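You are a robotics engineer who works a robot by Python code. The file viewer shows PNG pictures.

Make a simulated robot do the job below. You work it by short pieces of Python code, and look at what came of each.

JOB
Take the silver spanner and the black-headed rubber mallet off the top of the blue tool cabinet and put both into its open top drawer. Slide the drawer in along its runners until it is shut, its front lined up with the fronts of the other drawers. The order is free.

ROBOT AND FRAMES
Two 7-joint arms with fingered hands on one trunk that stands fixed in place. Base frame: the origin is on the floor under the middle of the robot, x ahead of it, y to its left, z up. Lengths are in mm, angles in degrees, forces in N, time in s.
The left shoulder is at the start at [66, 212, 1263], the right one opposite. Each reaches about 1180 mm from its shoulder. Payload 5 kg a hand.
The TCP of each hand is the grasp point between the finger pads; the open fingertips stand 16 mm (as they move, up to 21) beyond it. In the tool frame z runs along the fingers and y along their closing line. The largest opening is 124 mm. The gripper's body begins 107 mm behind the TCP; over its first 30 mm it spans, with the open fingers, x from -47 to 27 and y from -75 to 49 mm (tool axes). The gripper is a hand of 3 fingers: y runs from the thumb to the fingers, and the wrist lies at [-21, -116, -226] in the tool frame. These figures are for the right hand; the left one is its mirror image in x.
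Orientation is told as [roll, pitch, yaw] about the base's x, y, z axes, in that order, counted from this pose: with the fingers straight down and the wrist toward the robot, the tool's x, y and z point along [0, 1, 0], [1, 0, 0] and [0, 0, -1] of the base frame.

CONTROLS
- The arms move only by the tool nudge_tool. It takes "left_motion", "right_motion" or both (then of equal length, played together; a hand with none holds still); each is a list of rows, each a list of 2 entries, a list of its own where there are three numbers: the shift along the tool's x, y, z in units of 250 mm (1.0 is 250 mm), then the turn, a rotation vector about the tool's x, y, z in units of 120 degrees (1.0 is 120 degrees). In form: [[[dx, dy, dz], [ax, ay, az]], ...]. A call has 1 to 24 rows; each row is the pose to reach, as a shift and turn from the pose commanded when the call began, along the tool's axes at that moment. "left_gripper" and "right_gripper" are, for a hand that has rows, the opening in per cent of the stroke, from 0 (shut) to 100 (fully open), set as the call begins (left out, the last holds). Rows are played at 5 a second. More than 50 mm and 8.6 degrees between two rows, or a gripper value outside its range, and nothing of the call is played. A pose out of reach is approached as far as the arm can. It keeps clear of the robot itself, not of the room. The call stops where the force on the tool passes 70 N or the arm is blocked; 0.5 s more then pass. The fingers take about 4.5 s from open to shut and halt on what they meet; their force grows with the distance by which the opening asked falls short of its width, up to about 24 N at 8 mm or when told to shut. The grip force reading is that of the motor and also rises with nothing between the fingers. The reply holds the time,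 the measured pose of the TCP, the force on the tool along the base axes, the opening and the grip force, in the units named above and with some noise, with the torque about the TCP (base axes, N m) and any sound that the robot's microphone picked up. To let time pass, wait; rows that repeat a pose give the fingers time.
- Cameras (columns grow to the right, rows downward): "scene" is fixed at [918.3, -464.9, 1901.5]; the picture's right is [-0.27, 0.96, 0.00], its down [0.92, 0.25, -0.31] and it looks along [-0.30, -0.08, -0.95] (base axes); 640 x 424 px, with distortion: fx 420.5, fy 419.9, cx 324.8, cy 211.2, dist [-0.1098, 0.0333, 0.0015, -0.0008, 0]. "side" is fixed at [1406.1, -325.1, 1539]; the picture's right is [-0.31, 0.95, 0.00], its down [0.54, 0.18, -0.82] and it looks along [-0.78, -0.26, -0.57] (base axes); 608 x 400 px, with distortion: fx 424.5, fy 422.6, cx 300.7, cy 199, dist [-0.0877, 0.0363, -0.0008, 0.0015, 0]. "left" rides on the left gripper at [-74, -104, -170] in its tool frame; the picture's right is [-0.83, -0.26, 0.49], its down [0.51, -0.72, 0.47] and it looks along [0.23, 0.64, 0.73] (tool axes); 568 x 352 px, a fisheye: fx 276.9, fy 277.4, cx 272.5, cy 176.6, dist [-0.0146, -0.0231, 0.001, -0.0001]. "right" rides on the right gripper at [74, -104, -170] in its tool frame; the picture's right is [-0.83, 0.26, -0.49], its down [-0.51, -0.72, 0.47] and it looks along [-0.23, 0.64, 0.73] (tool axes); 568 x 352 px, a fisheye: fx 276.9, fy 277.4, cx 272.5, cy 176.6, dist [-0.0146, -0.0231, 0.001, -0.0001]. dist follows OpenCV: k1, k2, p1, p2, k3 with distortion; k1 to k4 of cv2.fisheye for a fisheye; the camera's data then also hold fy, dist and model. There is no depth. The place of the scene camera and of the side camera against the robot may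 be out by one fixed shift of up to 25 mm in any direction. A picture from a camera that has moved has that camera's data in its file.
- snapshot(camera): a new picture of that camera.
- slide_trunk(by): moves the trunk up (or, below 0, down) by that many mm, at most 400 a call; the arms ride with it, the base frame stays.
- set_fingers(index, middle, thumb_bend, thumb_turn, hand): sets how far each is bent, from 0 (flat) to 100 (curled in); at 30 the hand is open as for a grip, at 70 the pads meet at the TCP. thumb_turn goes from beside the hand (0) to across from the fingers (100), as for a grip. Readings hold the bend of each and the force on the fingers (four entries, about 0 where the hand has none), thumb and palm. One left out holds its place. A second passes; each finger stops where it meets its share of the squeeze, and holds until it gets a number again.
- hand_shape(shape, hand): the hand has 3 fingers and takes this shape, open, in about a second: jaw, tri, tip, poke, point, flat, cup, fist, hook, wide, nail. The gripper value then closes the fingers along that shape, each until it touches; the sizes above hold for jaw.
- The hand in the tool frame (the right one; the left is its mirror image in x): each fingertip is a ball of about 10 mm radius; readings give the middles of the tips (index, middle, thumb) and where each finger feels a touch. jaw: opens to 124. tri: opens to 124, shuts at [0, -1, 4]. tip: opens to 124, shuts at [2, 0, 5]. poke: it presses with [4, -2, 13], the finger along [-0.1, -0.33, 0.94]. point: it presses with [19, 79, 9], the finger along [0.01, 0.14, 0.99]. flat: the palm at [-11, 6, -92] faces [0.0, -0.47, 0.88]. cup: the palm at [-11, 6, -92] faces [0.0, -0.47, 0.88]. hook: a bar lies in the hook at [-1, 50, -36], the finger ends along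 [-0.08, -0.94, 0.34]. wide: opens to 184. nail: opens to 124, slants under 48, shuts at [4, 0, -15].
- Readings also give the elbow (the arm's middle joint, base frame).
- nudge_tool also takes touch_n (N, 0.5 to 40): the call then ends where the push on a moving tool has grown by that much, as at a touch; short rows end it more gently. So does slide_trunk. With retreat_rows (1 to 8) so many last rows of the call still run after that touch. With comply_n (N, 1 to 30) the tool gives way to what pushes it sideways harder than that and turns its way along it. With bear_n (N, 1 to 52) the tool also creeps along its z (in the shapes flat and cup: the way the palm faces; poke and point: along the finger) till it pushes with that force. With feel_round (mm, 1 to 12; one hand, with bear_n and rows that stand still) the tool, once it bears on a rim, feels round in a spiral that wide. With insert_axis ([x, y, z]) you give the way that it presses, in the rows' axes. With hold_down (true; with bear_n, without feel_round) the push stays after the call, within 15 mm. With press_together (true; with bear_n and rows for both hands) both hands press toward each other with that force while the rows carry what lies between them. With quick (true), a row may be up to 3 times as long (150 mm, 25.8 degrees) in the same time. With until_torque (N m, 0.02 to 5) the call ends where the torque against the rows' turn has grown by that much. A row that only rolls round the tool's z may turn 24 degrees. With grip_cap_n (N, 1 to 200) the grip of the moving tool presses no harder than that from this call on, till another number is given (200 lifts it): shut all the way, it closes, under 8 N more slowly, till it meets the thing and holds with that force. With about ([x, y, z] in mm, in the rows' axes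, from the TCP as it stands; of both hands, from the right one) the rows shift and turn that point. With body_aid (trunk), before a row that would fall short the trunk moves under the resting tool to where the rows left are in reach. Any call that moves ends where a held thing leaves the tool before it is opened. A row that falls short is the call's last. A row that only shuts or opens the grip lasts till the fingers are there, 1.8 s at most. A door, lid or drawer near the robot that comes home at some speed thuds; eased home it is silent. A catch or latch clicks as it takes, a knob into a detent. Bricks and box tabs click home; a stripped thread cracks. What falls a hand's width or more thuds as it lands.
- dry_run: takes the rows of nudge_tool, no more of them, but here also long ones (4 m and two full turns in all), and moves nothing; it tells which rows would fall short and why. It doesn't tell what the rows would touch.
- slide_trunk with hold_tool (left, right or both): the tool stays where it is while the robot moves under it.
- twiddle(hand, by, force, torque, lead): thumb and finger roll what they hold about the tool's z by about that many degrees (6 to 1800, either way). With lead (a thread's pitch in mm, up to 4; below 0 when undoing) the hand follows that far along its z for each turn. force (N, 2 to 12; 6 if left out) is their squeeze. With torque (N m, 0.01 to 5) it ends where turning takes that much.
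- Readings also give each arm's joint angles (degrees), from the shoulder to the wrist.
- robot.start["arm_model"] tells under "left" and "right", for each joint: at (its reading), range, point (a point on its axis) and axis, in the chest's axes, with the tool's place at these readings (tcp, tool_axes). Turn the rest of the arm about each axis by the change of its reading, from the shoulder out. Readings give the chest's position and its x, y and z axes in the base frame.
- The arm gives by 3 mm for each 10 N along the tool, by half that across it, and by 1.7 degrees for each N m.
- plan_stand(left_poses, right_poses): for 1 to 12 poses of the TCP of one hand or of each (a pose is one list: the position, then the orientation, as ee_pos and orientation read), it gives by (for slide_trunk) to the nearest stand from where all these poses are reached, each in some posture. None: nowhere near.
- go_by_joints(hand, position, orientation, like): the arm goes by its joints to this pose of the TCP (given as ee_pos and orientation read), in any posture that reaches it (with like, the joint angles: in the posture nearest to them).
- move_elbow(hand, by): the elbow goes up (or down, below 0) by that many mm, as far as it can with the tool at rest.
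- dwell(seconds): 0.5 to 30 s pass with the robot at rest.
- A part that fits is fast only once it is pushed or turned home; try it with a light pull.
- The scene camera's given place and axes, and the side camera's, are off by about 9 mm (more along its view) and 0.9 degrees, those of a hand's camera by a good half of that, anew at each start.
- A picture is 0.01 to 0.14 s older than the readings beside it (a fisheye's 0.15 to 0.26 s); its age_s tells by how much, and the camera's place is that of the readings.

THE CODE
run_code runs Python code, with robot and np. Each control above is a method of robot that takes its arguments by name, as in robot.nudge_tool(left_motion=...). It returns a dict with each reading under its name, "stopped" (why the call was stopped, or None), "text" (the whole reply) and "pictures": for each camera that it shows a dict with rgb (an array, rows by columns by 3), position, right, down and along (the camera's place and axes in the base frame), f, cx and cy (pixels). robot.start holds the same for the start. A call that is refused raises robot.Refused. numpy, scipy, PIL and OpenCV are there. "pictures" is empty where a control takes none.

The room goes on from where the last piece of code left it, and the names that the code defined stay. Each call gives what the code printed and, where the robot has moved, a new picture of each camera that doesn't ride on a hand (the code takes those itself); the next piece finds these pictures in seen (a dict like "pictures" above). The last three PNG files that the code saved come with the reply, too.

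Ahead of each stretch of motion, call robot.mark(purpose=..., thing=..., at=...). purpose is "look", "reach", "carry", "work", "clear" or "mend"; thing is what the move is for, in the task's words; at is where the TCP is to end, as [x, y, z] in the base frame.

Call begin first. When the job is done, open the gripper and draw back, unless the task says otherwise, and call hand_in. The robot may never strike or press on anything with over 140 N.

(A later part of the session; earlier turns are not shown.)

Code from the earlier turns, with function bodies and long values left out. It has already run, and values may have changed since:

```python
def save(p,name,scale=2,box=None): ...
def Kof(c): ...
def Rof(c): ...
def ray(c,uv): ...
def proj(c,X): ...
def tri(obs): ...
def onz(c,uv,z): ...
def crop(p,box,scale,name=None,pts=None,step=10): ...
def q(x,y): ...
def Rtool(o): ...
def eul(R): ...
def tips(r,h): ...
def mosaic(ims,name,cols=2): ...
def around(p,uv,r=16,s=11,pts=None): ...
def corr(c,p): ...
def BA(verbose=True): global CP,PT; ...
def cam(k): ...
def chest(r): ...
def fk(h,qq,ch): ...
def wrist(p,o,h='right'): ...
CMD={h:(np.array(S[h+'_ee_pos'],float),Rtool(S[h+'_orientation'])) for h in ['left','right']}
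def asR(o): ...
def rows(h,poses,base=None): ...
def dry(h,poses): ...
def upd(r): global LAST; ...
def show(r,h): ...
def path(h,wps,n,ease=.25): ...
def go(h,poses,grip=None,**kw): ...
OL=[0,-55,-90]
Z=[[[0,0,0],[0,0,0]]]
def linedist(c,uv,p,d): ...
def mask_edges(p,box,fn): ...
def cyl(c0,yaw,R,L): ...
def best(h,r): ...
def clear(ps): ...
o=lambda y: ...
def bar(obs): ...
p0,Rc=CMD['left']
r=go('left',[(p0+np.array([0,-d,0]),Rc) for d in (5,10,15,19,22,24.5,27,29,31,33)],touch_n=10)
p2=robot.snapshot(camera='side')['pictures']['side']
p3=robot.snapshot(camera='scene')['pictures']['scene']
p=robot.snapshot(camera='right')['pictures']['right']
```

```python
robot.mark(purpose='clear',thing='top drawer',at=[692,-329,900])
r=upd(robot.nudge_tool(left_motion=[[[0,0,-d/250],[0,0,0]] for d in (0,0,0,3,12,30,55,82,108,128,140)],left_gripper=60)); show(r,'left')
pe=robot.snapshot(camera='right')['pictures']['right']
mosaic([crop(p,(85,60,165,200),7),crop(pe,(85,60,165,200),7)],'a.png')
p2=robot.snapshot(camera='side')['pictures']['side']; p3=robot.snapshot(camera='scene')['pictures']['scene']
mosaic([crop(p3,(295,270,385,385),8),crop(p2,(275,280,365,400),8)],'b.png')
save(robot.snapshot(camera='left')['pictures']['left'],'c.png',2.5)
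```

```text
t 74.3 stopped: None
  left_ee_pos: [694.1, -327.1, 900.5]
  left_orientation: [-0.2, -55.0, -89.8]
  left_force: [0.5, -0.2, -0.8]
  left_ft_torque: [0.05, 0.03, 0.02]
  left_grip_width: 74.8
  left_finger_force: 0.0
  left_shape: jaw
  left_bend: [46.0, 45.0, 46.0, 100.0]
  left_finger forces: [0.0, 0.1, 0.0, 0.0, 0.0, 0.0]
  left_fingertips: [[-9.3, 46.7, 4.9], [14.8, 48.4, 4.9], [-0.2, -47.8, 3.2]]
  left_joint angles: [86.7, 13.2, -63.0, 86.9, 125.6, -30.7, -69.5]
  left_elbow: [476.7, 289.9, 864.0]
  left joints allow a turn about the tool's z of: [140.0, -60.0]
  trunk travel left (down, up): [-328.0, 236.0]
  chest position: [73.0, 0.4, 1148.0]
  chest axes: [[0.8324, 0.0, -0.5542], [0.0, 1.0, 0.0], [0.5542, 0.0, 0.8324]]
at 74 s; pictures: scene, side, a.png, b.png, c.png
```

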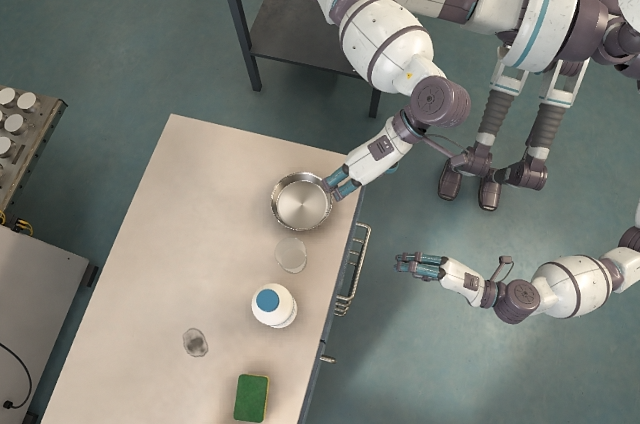

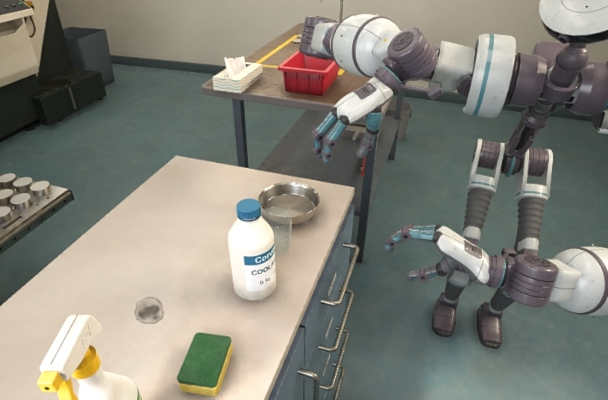

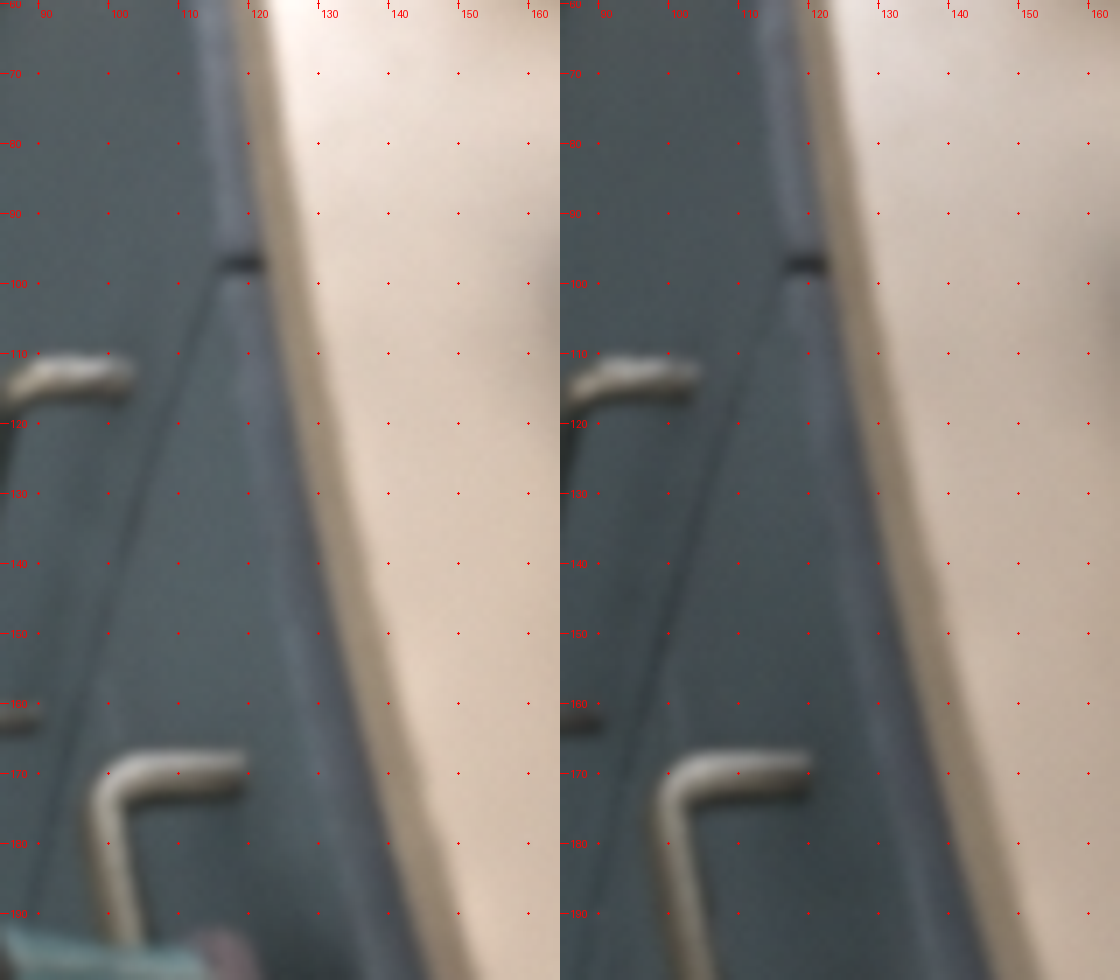

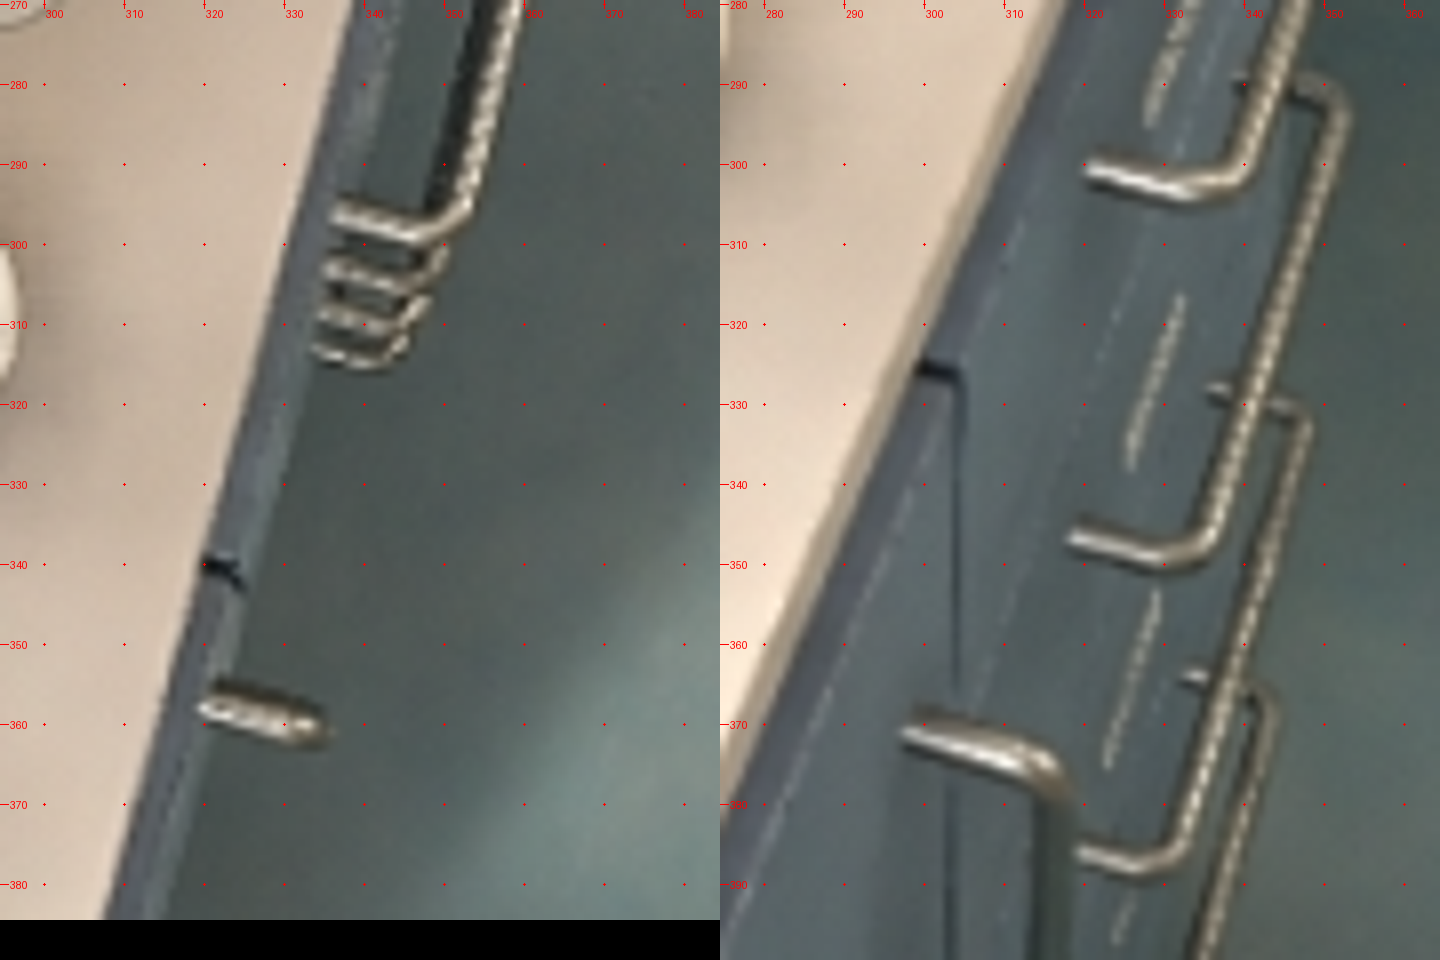

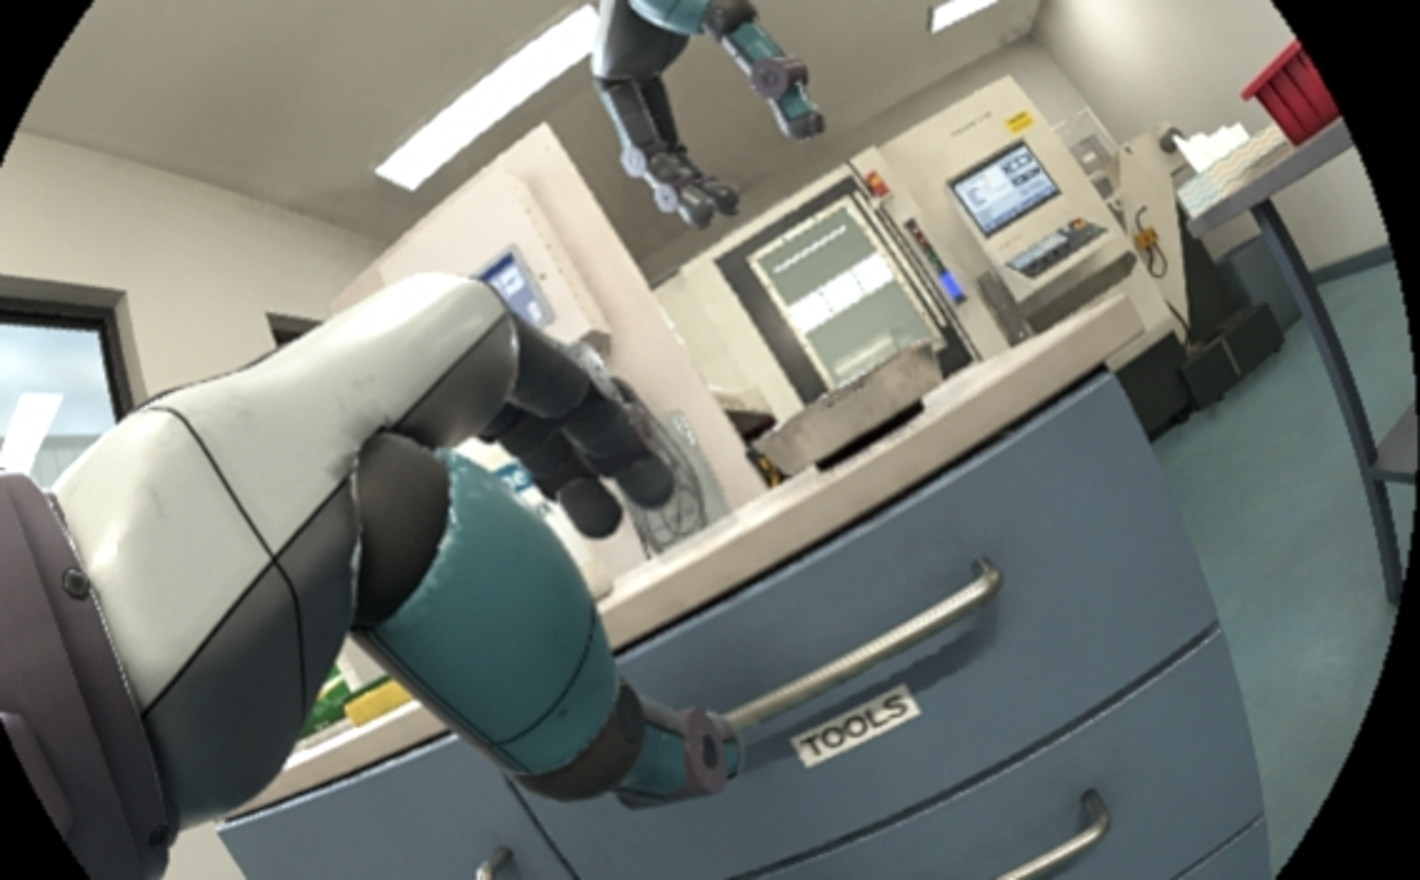

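Request:
hand_in()

```text
Handed in.
```

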